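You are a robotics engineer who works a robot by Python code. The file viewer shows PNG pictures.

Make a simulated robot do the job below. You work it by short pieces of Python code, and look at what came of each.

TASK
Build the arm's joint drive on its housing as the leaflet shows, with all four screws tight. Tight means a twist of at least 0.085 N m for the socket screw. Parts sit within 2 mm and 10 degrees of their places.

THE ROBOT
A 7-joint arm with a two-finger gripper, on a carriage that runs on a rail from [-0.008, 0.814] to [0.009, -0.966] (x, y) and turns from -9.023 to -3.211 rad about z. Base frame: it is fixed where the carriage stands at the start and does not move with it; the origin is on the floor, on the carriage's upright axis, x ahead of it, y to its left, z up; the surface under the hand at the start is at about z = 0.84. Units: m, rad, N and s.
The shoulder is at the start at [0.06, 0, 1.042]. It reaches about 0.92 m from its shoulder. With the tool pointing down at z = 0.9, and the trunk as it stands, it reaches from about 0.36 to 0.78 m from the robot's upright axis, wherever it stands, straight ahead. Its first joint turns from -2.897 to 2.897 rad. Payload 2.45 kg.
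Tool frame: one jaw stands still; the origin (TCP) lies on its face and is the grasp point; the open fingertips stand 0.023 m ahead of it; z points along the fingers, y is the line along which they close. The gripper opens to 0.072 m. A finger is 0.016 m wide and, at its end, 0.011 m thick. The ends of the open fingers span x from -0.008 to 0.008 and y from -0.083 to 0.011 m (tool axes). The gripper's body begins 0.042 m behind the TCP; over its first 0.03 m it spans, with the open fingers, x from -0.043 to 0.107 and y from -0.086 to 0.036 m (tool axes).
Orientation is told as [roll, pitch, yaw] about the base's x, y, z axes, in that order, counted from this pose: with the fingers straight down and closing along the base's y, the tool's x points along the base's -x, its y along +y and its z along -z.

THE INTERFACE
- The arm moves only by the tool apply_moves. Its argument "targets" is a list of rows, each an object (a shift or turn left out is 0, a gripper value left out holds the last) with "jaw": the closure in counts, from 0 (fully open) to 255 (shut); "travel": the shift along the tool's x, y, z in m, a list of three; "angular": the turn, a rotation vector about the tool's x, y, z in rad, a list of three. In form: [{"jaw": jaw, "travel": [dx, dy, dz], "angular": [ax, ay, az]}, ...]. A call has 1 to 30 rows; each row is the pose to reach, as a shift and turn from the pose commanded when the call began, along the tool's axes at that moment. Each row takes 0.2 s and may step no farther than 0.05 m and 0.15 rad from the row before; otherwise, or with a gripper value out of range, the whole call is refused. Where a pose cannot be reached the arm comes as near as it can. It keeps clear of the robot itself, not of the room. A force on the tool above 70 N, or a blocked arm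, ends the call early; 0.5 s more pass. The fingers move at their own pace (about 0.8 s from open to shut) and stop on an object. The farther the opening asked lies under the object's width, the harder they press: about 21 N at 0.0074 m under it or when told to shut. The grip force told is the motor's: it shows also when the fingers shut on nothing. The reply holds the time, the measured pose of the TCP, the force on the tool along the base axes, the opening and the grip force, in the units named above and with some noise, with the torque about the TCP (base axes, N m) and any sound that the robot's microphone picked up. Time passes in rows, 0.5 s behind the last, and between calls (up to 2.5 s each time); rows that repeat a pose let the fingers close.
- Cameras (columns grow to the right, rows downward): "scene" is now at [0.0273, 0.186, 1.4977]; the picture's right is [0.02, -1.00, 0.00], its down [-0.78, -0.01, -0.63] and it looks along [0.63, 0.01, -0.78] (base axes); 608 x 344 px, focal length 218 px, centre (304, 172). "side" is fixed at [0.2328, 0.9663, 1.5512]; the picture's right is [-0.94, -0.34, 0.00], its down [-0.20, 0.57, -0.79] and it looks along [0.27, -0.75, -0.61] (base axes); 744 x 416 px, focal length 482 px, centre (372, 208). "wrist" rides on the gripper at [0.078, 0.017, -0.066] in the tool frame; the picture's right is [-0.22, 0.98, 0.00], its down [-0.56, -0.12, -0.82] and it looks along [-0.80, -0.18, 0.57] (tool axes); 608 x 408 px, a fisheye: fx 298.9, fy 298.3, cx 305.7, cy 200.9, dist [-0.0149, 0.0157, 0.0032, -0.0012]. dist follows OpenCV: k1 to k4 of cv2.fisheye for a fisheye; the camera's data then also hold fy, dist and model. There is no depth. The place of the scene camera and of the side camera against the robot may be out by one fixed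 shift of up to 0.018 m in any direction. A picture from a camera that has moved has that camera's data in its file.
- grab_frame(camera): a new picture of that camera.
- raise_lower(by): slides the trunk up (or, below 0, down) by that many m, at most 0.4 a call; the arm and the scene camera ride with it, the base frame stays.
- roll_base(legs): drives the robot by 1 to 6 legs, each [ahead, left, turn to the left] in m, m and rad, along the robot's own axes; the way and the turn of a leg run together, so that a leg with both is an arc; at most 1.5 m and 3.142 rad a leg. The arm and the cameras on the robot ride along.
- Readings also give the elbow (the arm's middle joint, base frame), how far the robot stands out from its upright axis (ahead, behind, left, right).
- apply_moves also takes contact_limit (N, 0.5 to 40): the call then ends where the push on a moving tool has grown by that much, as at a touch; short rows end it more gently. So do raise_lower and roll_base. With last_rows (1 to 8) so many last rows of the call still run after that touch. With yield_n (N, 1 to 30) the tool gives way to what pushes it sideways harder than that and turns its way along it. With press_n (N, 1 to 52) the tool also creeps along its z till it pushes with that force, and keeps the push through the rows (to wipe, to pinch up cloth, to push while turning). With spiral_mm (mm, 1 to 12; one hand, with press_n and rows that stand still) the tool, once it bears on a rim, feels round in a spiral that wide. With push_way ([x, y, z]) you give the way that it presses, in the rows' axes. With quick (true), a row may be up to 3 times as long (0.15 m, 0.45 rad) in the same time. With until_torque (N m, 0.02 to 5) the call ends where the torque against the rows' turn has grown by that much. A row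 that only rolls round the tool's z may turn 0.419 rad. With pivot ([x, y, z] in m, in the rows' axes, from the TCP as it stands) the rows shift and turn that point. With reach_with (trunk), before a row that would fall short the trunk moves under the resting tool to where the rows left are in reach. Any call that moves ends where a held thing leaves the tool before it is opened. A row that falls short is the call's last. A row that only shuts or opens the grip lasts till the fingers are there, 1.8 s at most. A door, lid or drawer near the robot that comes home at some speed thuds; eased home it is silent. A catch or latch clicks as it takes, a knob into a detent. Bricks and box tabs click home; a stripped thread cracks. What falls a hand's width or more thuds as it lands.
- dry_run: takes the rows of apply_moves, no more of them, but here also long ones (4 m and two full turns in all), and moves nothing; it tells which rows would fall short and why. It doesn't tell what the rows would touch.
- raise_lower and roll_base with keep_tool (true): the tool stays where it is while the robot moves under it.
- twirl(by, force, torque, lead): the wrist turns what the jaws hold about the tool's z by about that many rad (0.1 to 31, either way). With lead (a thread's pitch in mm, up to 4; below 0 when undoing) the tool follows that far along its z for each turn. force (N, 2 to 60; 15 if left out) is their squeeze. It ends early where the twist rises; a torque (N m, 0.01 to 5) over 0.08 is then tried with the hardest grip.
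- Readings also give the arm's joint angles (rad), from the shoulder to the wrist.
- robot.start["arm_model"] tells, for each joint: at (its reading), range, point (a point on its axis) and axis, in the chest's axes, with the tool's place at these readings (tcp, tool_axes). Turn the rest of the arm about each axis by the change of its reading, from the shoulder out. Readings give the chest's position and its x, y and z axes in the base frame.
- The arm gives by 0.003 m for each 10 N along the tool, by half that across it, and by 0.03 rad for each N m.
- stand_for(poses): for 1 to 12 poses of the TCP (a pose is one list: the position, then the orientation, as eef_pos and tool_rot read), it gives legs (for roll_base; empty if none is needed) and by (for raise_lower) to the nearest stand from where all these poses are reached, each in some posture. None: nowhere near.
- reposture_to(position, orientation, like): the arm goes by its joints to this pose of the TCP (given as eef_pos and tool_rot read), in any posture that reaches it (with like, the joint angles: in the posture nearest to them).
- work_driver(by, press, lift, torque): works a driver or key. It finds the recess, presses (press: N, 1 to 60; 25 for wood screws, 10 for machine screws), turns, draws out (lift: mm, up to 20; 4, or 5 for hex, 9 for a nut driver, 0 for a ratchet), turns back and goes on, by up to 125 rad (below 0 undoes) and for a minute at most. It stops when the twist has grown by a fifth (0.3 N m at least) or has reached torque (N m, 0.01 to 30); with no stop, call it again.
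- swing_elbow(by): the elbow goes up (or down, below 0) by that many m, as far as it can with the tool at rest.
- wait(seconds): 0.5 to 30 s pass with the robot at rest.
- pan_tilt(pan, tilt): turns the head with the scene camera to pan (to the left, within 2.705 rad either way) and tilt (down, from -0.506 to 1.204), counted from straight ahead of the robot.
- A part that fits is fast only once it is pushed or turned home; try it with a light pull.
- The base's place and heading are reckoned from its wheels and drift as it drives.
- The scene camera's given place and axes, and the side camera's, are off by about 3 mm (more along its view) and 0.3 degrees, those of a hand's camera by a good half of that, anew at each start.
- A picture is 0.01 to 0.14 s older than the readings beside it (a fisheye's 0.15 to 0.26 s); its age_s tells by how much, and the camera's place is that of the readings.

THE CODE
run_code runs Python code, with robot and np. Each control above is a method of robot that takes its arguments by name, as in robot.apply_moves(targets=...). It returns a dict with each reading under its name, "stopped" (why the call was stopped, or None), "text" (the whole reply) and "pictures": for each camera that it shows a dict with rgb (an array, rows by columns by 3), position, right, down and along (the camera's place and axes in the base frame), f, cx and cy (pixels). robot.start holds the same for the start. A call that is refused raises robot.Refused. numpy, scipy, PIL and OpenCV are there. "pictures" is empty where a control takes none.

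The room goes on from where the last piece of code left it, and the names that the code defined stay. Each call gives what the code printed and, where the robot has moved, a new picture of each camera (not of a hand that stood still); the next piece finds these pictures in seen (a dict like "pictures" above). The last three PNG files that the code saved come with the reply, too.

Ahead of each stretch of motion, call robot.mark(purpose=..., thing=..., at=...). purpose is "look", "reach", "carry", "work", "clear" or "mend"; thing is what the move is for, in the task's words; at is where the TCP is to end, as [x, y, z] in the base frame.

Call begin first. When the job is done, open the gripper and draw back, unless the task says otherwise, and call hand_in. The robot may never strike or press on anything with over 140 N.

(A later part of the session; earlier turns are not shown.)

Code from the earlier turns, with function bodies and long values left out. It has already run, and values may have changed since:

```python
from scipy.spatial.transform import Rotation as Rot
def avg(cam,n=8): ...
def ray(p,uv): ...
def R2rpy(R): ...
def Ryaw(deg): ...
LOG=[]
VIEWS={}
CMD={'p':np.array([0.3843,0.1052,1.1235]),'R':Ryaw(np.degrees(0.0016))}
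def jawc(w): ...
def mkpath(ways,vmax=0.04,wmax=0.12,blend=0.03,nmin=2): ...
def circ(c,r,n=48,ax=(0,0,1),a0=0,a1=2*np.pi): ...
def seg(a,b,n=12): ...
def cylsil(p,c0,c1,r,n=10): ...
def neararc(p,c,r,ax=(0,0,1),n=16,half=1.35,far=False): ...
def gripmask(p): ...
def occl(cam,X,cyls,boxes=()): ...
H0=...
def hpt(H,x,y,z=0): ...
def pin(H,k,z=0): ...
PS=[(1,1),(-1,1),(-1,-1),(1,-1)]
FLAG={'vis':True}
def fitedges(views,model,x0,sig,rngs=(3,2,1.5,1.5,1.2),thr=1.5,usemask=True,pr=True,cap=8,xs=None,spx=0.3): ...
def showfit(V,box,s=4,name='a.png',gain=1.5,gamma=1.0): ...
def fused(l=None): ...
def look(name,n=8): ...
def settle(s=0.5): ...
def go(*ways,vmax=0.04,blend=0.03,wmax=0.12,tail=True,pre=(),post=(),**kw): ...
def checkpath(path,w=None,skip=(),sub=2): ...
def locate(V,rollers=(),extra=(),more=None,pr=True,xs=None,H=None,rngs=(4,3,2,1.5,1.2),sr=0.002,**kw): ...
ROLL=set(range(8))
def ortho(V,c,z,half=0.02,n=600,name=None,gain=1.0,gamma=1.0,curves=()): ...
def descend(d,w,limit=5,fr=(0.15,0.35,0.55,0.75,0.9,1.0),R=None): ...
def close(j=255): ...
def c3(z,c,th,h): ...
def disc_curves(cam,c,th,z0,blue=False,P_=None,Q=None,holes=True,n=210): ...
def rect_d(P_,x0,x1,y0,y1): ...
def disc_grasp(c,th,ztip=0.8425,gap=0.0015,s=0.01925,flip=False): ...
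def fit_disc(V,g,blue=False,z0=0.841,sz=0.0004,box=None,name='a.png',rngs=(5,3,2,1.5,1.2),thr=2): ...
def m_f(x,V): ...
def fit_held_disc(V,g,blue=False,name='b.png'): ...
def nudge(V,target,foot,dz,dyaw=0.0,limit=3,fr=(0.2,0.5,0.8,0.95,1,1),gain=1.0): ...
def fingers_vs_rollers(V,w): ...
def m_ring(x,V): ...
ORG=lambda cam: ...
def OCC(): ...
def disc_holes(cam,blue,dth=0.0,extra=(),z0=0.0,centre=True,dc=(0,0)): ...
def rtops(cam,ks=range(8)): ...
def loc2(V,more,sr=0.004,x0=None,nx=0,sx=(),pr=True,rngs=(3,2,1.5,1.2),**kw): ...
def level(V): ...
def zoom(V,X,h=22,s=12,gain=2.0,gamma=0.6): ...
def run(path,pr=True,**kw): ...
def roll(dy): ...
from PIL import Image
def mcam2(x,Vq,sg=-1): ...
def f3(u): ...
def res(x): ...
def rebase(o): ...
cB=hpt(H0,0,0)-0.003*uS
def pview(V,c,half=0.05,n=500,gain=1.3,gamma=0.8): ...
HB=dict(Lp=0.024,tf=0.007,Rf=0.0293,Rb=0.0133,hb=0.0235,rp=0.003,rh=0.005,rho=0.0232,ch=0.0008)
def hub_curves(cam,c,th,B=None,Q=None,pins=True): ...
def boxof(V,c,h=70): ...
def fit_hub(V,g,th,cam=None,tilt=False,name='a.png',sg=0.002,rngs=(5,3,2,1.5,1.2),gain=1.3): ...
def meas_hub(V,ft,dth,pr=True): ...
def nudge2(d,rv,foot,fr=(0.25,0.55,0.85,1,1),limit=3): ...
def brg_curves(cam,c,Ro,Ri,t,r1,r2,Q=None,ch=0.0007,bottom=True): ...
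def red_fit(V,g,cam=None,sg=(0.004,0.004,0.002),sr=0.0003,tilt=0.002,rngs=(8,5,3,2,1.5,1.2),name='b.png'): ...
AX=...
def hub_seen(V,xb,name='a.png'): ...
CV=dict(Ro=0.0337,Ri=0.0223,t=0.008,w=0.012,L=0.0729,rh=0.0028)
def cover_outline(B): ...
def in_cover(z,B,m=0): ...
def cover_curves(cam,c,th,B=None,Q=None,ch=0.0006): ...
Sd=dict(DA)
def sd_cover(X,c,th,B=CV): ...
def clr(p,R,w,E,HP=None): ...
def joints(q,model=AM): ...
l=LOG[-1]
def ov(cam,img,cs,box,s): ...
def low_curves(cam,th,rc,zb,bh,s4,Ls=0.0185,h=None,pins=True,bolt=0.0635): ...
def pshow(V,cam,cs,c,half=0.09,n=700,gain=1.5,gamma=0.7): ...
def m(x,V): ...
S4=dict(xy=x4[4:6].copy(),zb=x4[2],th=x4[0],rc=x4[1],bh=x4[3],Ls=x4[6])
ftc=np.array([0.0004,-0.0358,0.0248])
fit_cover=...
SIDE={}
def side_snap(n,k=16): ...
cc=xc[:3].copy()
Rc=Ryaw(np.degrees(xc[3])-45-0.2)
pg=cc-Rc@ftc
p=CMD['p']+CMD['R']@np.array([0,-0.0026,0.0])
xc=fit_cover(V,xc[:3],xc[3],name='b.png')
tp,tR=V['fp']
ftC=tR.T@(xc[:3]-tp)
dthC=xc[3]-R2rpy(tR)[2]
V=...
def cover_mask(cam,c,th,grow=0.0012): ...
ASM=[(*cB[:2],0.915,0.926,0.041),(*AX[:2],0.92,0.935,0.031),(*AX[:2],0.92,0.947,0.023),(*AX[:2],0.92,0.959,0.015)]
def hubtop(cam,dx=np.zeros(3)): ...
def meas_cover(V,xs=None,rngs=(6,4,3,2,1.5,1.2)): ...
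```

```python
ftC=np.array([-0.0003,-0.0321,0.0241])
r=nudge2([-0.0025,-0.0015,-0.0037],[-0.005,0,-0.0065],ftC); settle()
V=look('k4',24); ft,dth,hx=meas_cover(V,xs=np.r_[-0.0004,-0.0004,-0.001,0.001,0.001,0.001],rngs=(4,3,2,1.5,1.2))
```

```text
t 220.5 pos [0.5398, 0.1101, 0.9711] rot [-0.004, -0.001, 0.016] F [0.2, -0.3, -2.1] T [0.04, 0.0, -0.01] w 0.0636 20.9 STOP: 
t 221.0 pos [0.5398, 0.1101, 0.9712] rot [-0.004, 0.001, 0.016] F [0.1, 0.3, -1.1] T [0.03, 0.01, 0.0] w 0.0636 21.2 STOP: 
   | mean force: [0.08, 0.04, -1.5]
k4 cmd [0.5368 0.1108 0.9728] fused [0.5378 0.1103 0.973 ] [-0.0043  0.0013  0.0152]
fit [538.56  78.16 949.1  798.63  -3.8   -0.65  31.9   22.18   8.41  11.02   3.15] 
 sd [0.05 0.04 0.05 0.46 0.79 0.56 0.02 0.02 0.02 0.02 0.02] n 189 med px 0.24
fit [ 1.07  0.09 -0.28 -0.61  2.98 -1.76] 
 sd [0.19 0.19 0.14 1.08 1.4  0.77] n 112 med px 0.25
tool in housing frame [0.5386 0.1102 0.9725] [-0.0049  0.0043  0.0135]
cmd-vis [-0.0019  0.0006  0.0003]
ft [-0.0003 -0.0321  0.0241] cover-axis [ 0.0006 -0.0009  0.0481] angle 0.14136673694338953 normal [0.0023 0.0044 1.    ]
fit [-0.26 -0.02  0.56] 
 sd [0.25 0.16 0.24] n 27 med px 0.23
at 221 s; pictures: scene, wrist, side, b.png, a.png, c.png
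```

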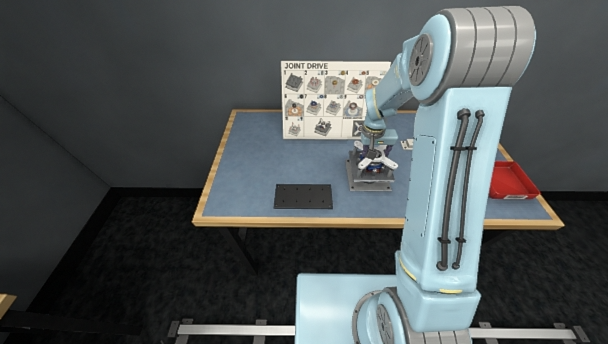

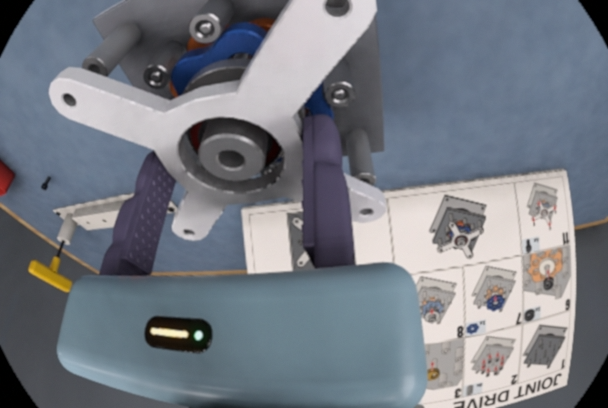

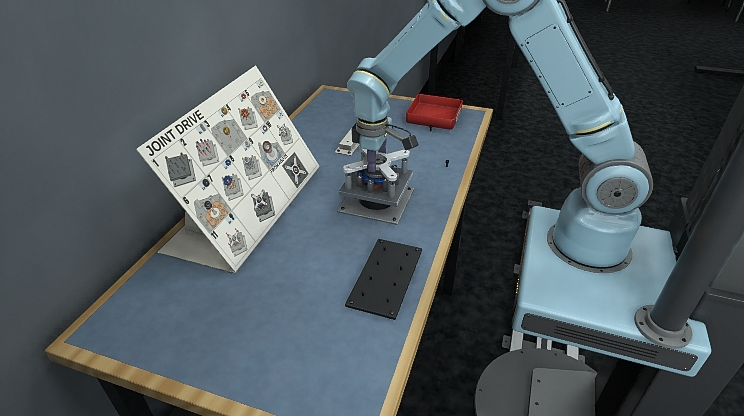

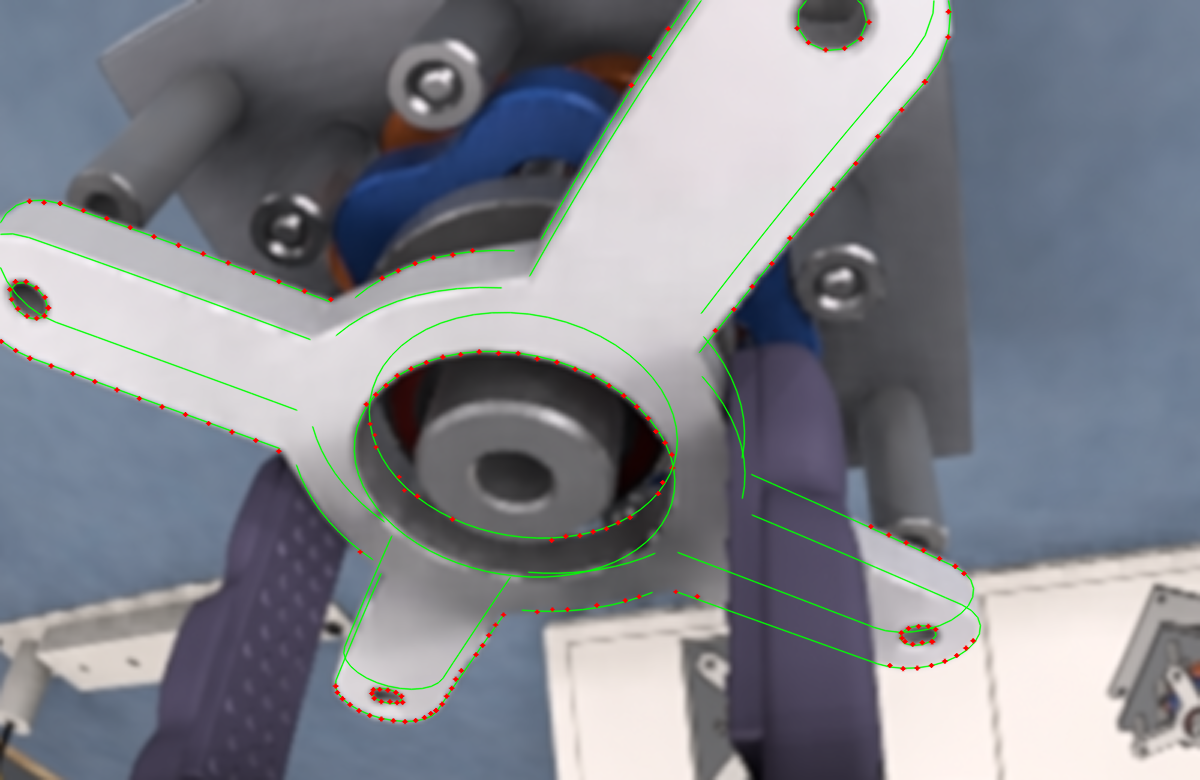

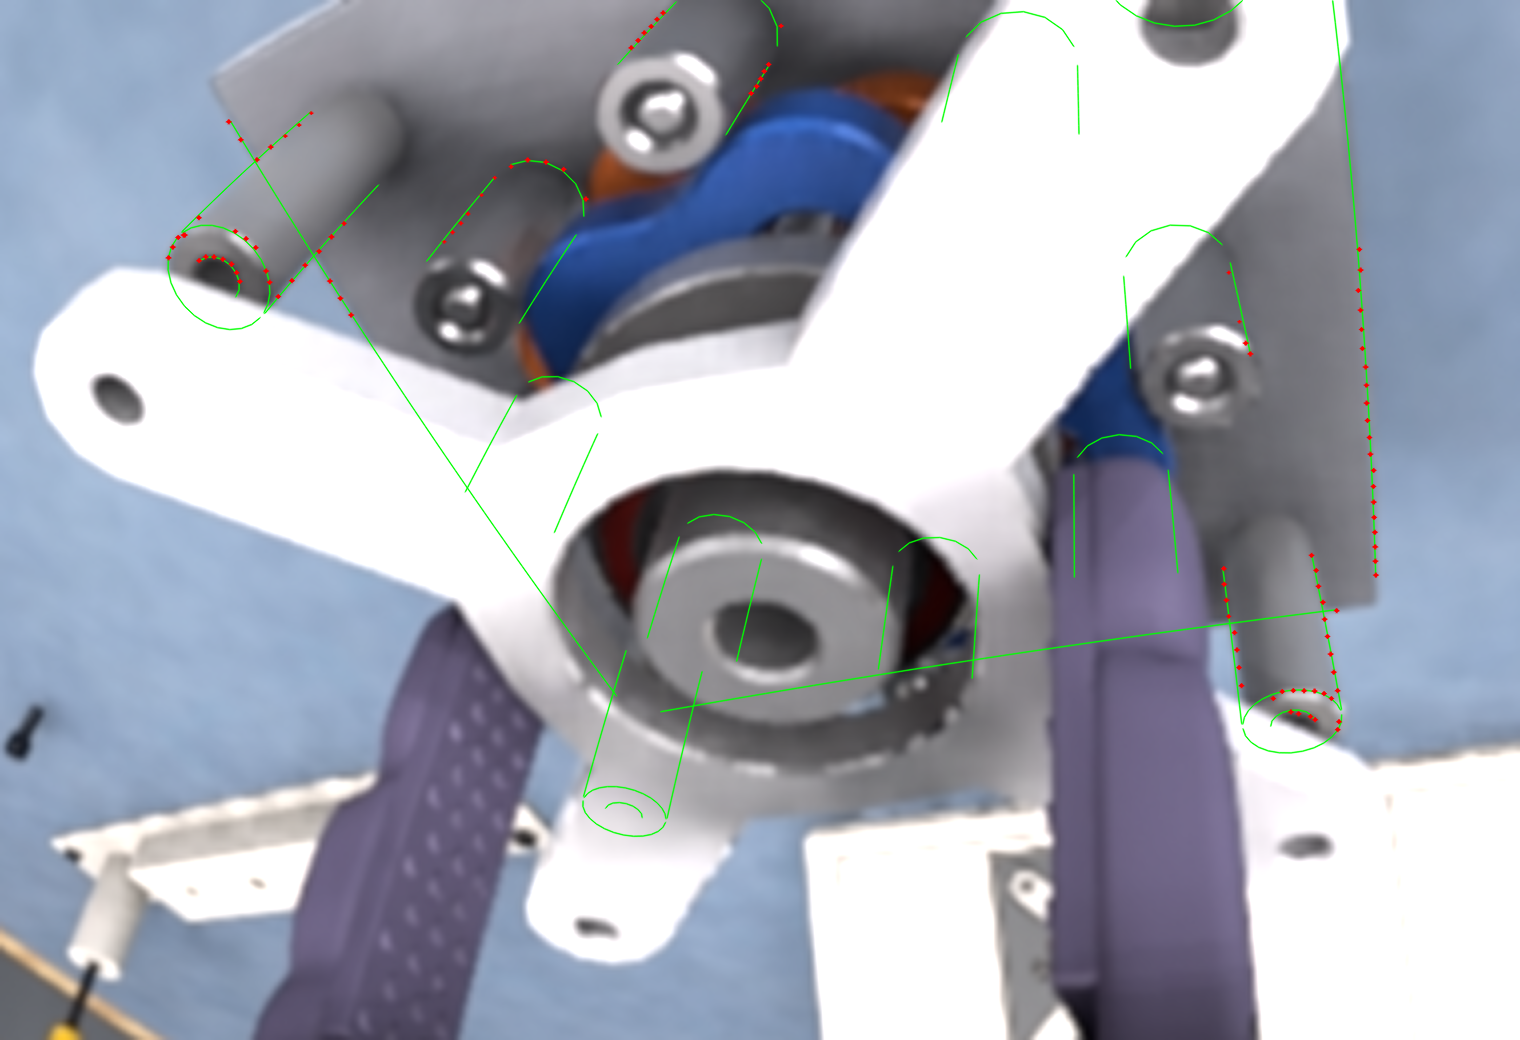

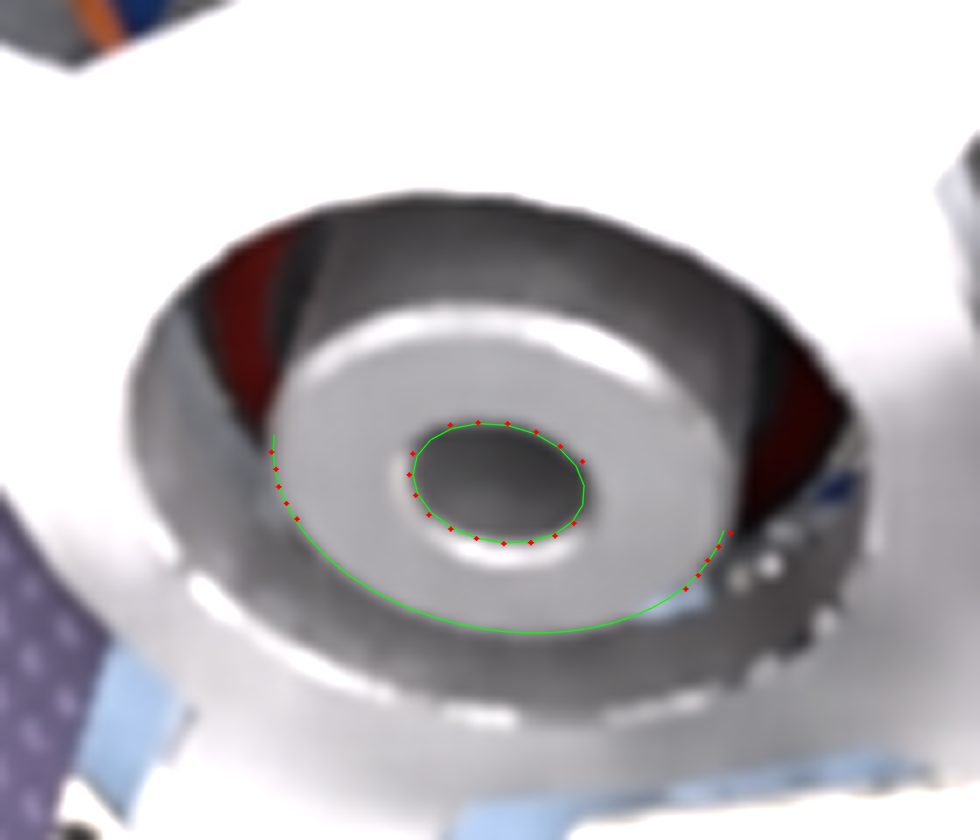

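```python
p0=CMD['p'].copy(); R_=CMD['R'].copy(); R=Rot.from_rotvec([0.001,0,-0.002]).as_matrix()@R_; p0=p0+R_@ftC-R@ftC; d=np.array([-0.0007,0.0010,0]); z0=fused()[2]
path=[(p0+d*f-[0,0,z],R,255) for f,z in ((0.7,0.0007),(1,0.002),(1,0.0035),(1,0.0055),(1,0.008),(1,0.0105),(1,0.0125),(1,0.014))]
r=run(path,contact_limit=8); print('went',z0-fused()[2],'of',0.012)
V=look('k5',24); ft,dth,hx=meas_cover(V,xs=np.r_[0.0004,-0.0002,-0.0005,0.001,0.001,0.0],rngs=(4,3,2,1.5,1.2))
```

```text
t 223.5 pos [0.5396, 0.1127, 0.9605] rot [-0.006, 0.0, 0.008] F [-0.6, 0.3, -0.3] T [-0.09, -0.02, -0.05] w 0.0636 20.3 STOP: stopped in row 8: the force on the tool changed by as much as was asked; the commanded pose now lies on the row's line, as far along as the tool got
went 0.011471526340426808 of 0.012
k5 cmd [0.5361 0.1118 0.9618] fused [0.5386 0.1125 0.9617] [-0.0053  0.0005  0.0066]
fit [538.97  80.36 937.97 790.48  -1.69  -0.84  31.9   22.21   8.41  11.02   3.16] 
 sd [0.05 0.03 0.05 0.44 0.77 0.56 0.02 0.02 0.02 0.02 0.02] n 178 med px 0.26
fit [ 0.29 -0.11 -0.91  1.07  1.02  1.1 ] 
 sd [0.2  0.22 0.18 1.42 1.59 0.93] n 59 med px 0.17
tool in housing frame [0.5388 0.1126 0.9607] [-0.0042  0.0015  0.0077]
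cmd-vis [-0.0027 -0.0007  0.0012]
ft [-0.0002 -0.032   0.0239] cover-axis [0.0005 0.0014 0.0364] angle -0.16176869880058575 normal [0.0002 0.0006 1.    ]
fit [-0.38  0.61 -0.13] 
 sd [0.42 0.4  0.36] n 3 med px 0.14
at 224 s; pictures: scene, wrist, side, b.png, a.png, c.png
```

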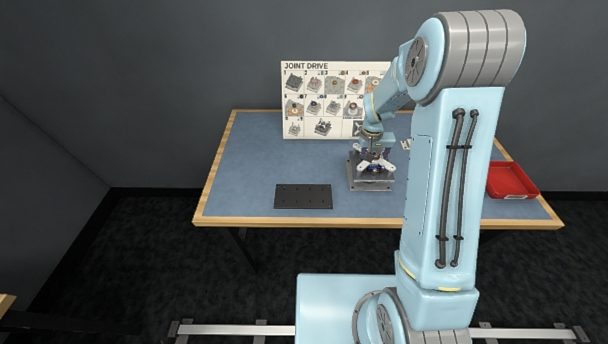

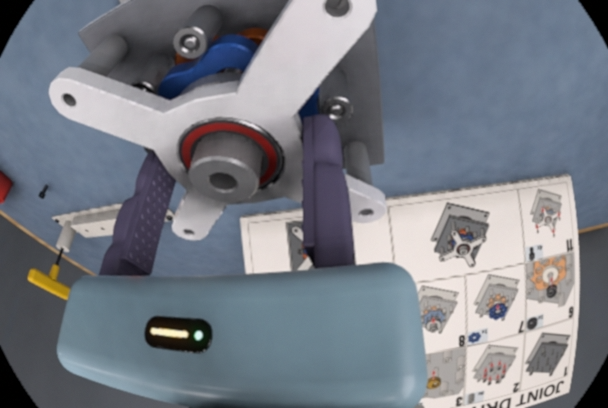

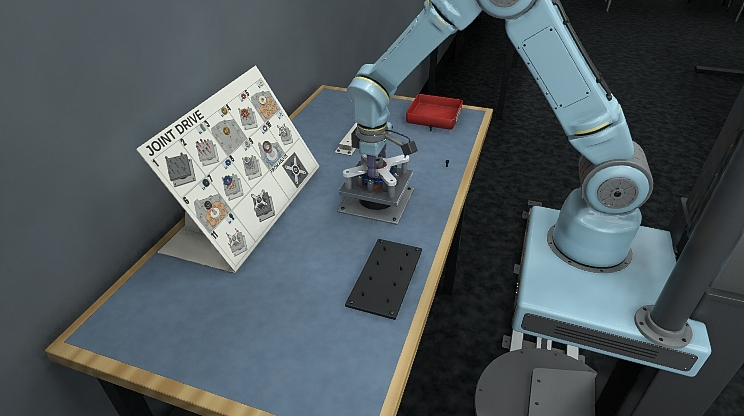

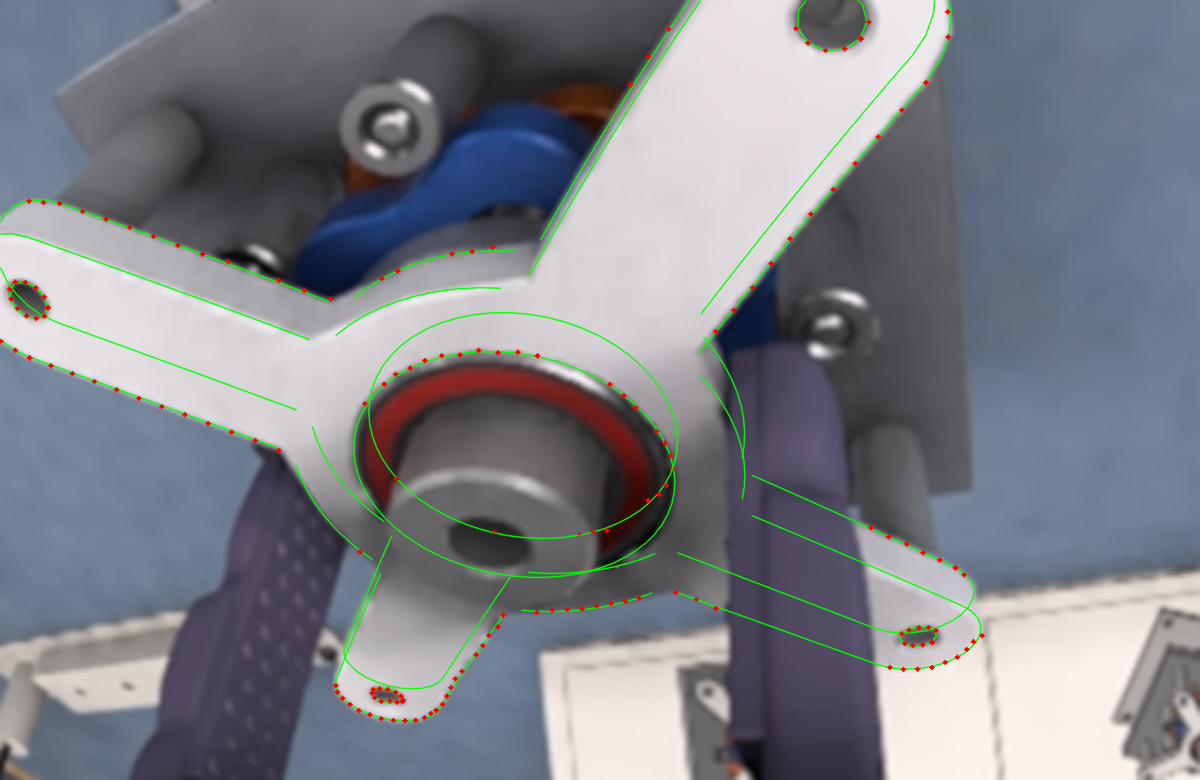

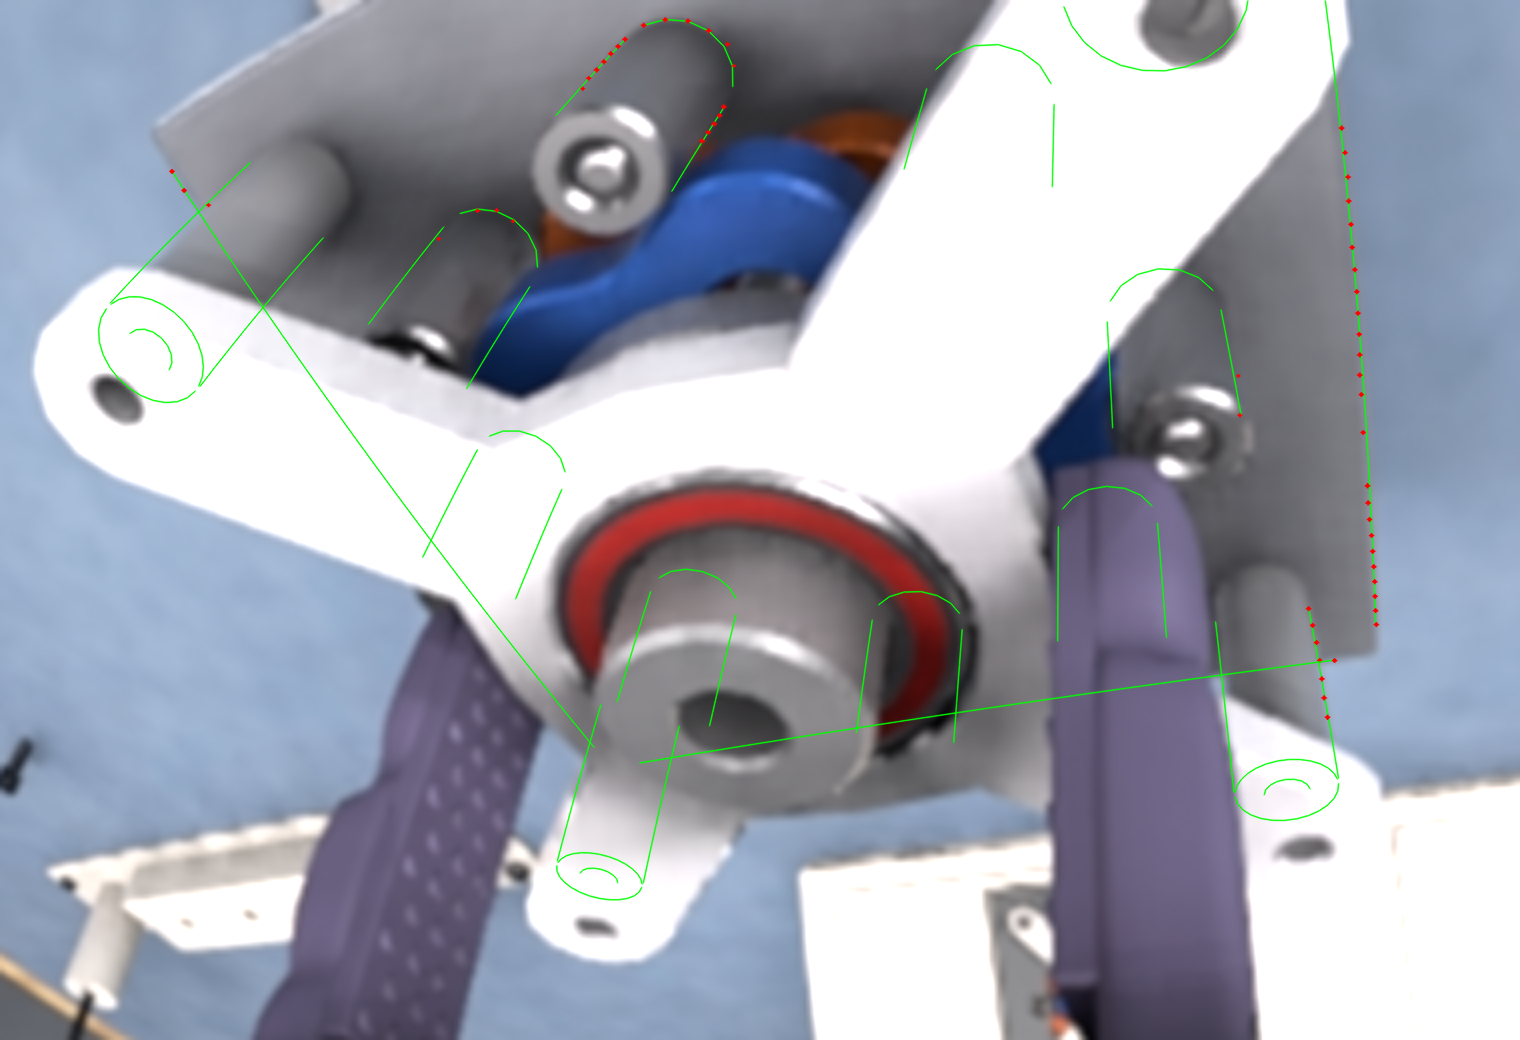

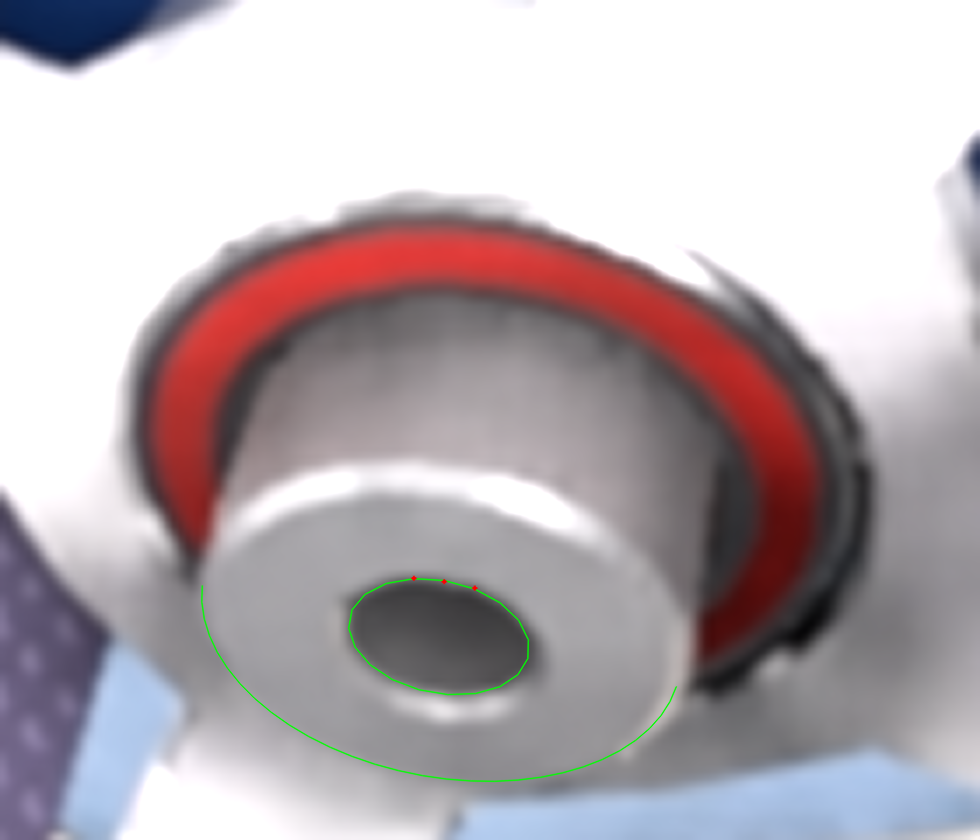

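```python
p0=CMD['p'].copy(); R=CMD['R']; d=np.array([-0.0002,-0.0011,0.0])
r=run([(p0+d*0.5,R,255),(p0+d,R,255),(p0+d,R,255)],contact_limit=4); settle()
def asm_more(cam):
    out=[]
    for k in range(8):
        q=neararc(cam,pin(H0,k,0.0257),0.0068,far=True,half=1.9,n=14); out.append((q,'abs',occl(cam,q,ASM) if FLAG['vis'] else None))
    h=H0['half']
    for k in range(4):
        a_,b_=np.array(PS[k]),np.array(PS[(k+1)%4]); n_=(a_+b_)/2; e=cam['position']-hpt(H0,*(n_*h)); un=e[:2]@(hpt(H0,*n_)-hpt(H0,0,0))[:2]
        if un>0.01:
            q=seg(hpt(H0,*(a_*(h-0.0003)),-S4['th']+0.0003),hpt(H0,*(b_*(h-0.0003)),-S4['th']+0.0003),44)[2:-2]; out.append((q,'abs',None))
    return out
V=look('k6',24); ft,dth,hx=meas_cover(V,xs=np.r_[0.0004,-0.0002,-0.0005,0.001,0.001,0.0],rngs=(4,3,2,1.5,1.2))
for n in ('k5','k6'):
    W_=VIEWS[n]; locate(W_,rollers=ROLL,xs=np.r_[0.0004,-0.0002,-0.0005,0.001,0.001,0.0],rngs=(3,2,1.5,1.2),extra=ASM,more=asm_more); tp,tR=W_['tool']; print(n,'cover-axis',tp+tR@ft-hpt(H0,0,0),np.degrees(R2rpy(tR)[2]+dth-H0['yaw'])-45)
showfit(V,(40,0,420,260),s=4,name='a.png')
Image.fromarray(np.hstack([ortho(VIEWS[n],(VIEWS[n]['tool'][0]+VIEWS[n]['tool'][1]@ft)[:2],0.9452,half=0.03,n=600,gain=1.3,gamma=0.7) for n in ('k5','k6')])).save('b.png')
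```

```text
t 224.3 pos [0.5392, 0.1096, 0.9603] rot [-0.006, 0.002, 0.008] F [-0.2, 0.7, 1.2] T [0.12, -0.05, 0.04] w 0.0636 21.1 STOP: 
t 224.8 pos [0.5392, 0.1094, 0.9603] rot [-0.006, 0.002, 0.008] F [0.7, -1.1, -1.0] T [0.09, 0.03, 0.02] w 0.0636 20.8 STOP: 
   | mean force: [0.16, 0.27, 0.33]
k6 cmd [0.5359 0.1107 0.9618] fused [0.5369 0.1103 0.9617] [-0.0052  0.0009  0.0064]
fit [537.29  78.14 938.02 790.53  -1.36  -0.91  31.9   22.21   8.41  11.03   3.15] 
 sd [0.05 0.04 0.05 0.46 0.78 0.57 0.02 0.02 0.02 0.02 0.02] n 179 med px 0.25
fit [ 0.79 -0.12 -1.41  0.32 -0.39  3.86] 
 sd [0.2  0.22 0.17 1.38 1.63 0.83] n 67 med px 0.15
tool in housing frame [0.5378 0.1105 0.9603] [-0.0049  0.0005  0.0103]
cmd-vis [-0.0018  0.0002  0.0015]
ft [-0.0002 -0.032   0.0239] cover-axis [-0.0004 -0.0006  0.0361] angle -0.0004328073638859564 normal [-0.0013  0.001   1.    ]
fit [-0.63  0.46 -0.16] 
 sd [0.42 0.39 0.36] n 3 med px 0.03
fit [ 0.18  0.12 -0.99 -0.06  0.26  0.41] 
 sd [0.17 0.17 0.14 1.16 1.43 0.84] n 72 med px 0.16
tool in housing frame [0.5387 0.1126 0.9607] [-0.0054  0.0008  0.007 ]
k5 cover-axis [0.0005 0.0015 0.0365] -0.1905284840065491
fit [ 0.73  0.12 -1.49 -0.91 -0.83  3.2 ] 
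 sd [0.18 0.17 0.13 1.12 1.48 0.77] n 82 med px 0.19
tool in housing frame [0.5377 0.1106 0.9603] [-0.0061  0.      0.0096]
k6 cover-axis [-0.0005 -0.0006  0.0361] -0.03870519889770918
at 225 s; pictures: scene, wrist, side, c.png, a.png, b.png
```

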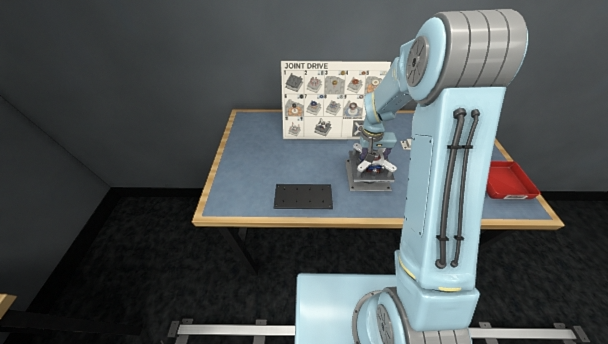

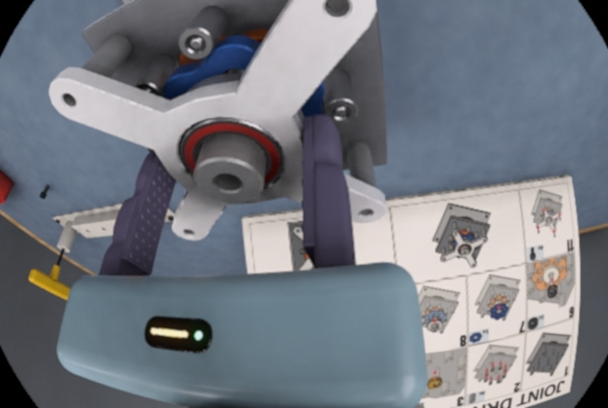

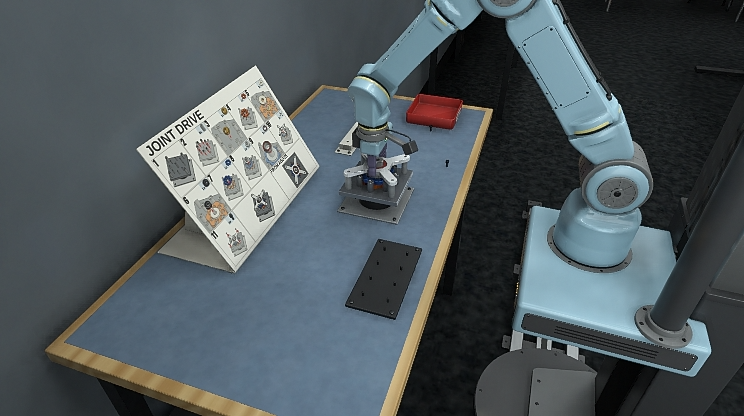

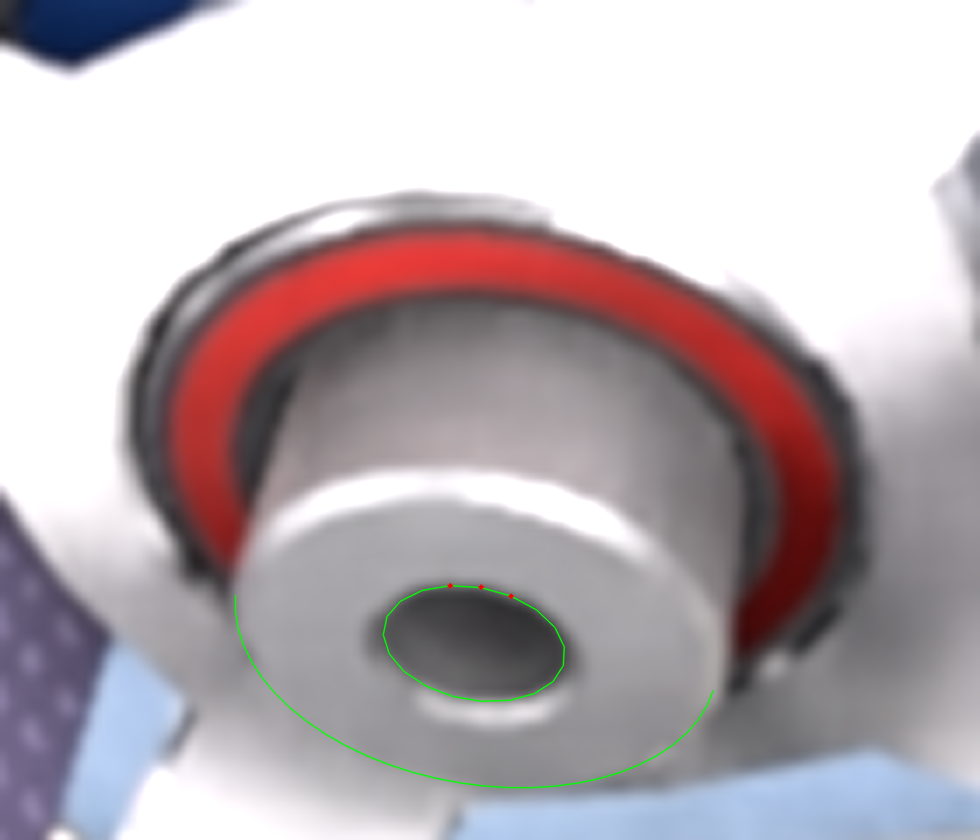

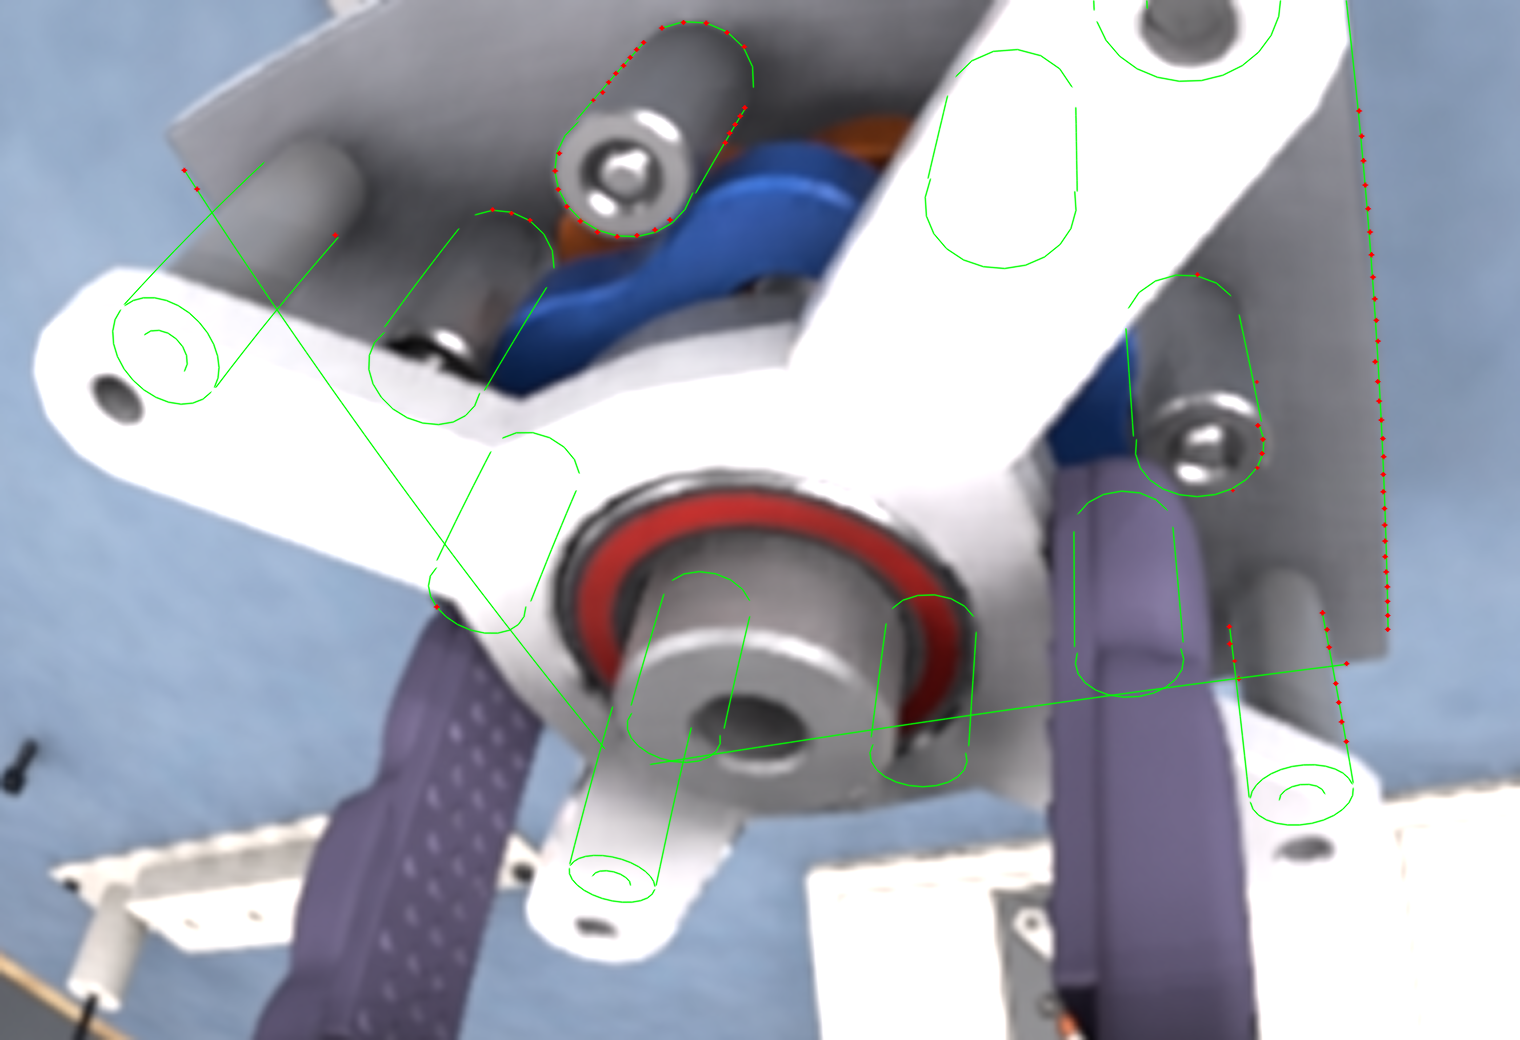

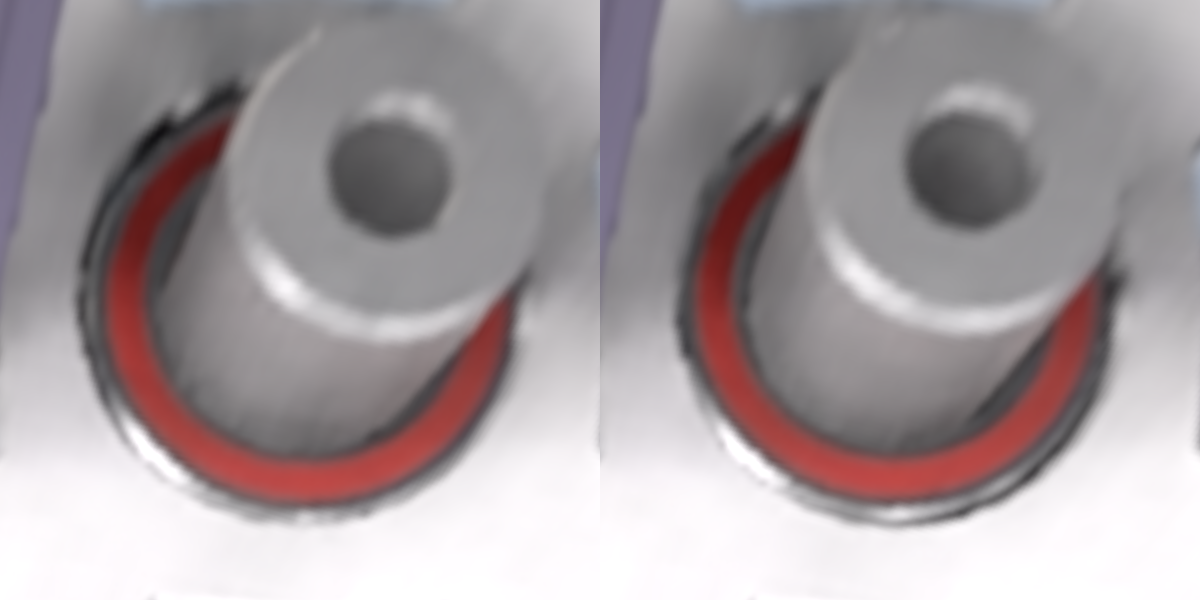

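```python
SC=dict(L=0.014,hh=0.005,Rh=0.00425,rs=0.0024)
def screw_curves(cam,c,B=None,Q=None,head=True):
    B=B or SC; c=np.array(c,float); Q=np.eye(3) if Q is None else Q; cm={'position':Q.T@(cam['position']-c)}; Z=lambda z:np.array([0,0,z]); L,hh,Rh,rs=B['L'],B['hh'],B['Rh'],B['rs']
    it=cylsil(cm,Z(0.0008),Z(L),rs,12)+[neararc(cm,Z(0.0002),rs-0.0002,half=0.9,n=6)]; out=[]
    for q in it: out.append((c+q@Q.T,'abs',occl(cm,q,[(0,0,L-0.0005,L+hh,Rh+0.0005)]) if FLAG['vis'] else None))
    if head:
        for q in cylsil(cm,Z(L+0.0005),Z(L+hh-0.0006),Rh,5)+[neararc(cm,Z(L+hh-0.0003),Rh-0.00015,far=True,half=1.45,n=14)]: out.append((c+q@Q.T,'abs',None))
        q=neararc(cm,Z(L+0.0001),Rh,half=1.4,n=14); a=np.abs(np.linspace(-1.4,1.4,14)); out.append((c+q@Q.T,'abs',a>0.85))
    return out
ims=[]; 
for n,c in (('g2',[0.409,-0.1255,0.85]),('g1',[0.409,-0.1255,0.85]),('g2',[0.5,-0.305,0.85]),('d1',[0.4115,-0.1285,0.85]),('d3',[0.5015,-0.307,0.85]),('k6',[0.612,-0.2615,0.85])):
    ims.append(pview(VIEWS[n],c,0.016,440,gain=2.5,gamma=0.7))
Image.fromarray(np.vstack([np.hstack(ims[:3]),np.hstack(ims[3:])])).save('a.png')
```

```text
at 225 s; pictures: a.png
```

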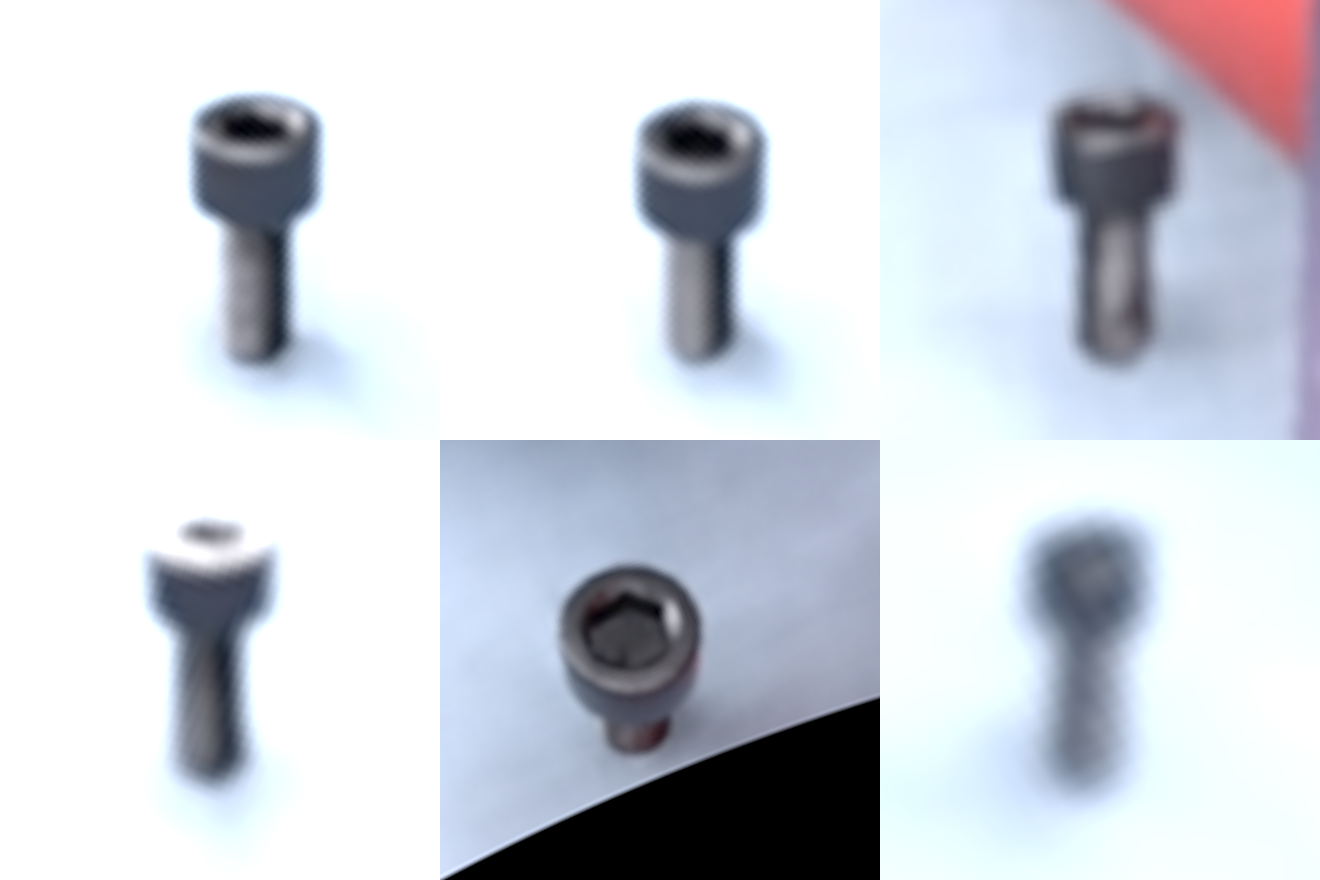

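```python
items=[('g2',[0.409,-0.1283]),('g1',[0.409,-0.1283]),('g2',[0.5,-0.305]),('d1',[0.4115,-0.1285]),('d3',[0.5015,-0.307])]
Vs=[]; g=[]
offs=[(2.6,0),(2.8,0),(1.2,0),(-0.7,0),(-2.1,0)]
for (n,c),c_,o in zip(items,([0.409,-0.1255],[0.409,-0.1255],[0.5,-0.305],[0.4115,-0.1285],[0.5015,-0.307]),offs):
    W_=dict(VIEWS[n]); W_['id']=len(Vs); W_['gm']=np.zeros((408,608),np.uint8); W_['gm'][:2]=1; Vs.append(W_)
    a=np.r_[c_,0.85]-W_['position']; r_=np.cross(a,[0,0,1]); r_/=np.linalg.norm(r_); g+=list(np.r_[c_,0.8405]+r_*o[0]*1e-3)
def m(x,V): return screw_curves(V,x[4+3*V['id']:7+3*V['id']],dict(zip(['L','hh','Rh','rs'],x[:4])))
x=fitedges(Vs,m,[0.014,0.0057,0.0045,0.0025]+g,[0.001,0.001,0.0005,0.0003]+[0.003,0.003,0.0003]*5,rngs=(4,3,2,1.5,1.2),thr=1,cap=6)
ims=[pshow(W_,W_,m(x,W_),x[4+3*i:7+3*i]+[0,0,0.01],0.016,440,1.6,0.7) for i,W_ in enumerate(Vs)]; ims.append(ims[0]*0)
Image.fromarray(np.vstack([np.hstack(ims[:3]),np.hstack(ims[3:])])).save('a.png')
```

```text
fit [  13.75    5.63    4.59    2.6   409.87 -129.14  840.38  410.15 -129.43  840.42  497.26 -305.05  840.14  410.51 -127.9   840.4   498.71 -306.77  841.1 ] 
 sd [0.1  0.11 0.02 0.03 0.2  0.33 0.24 0.17 0.3  0.26 0.49 0.2  0.26 0.18 0.55 0.29 0.08 0.08 0.24] n 234 med px 0.18
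at 225 s; pictures: a.png
```

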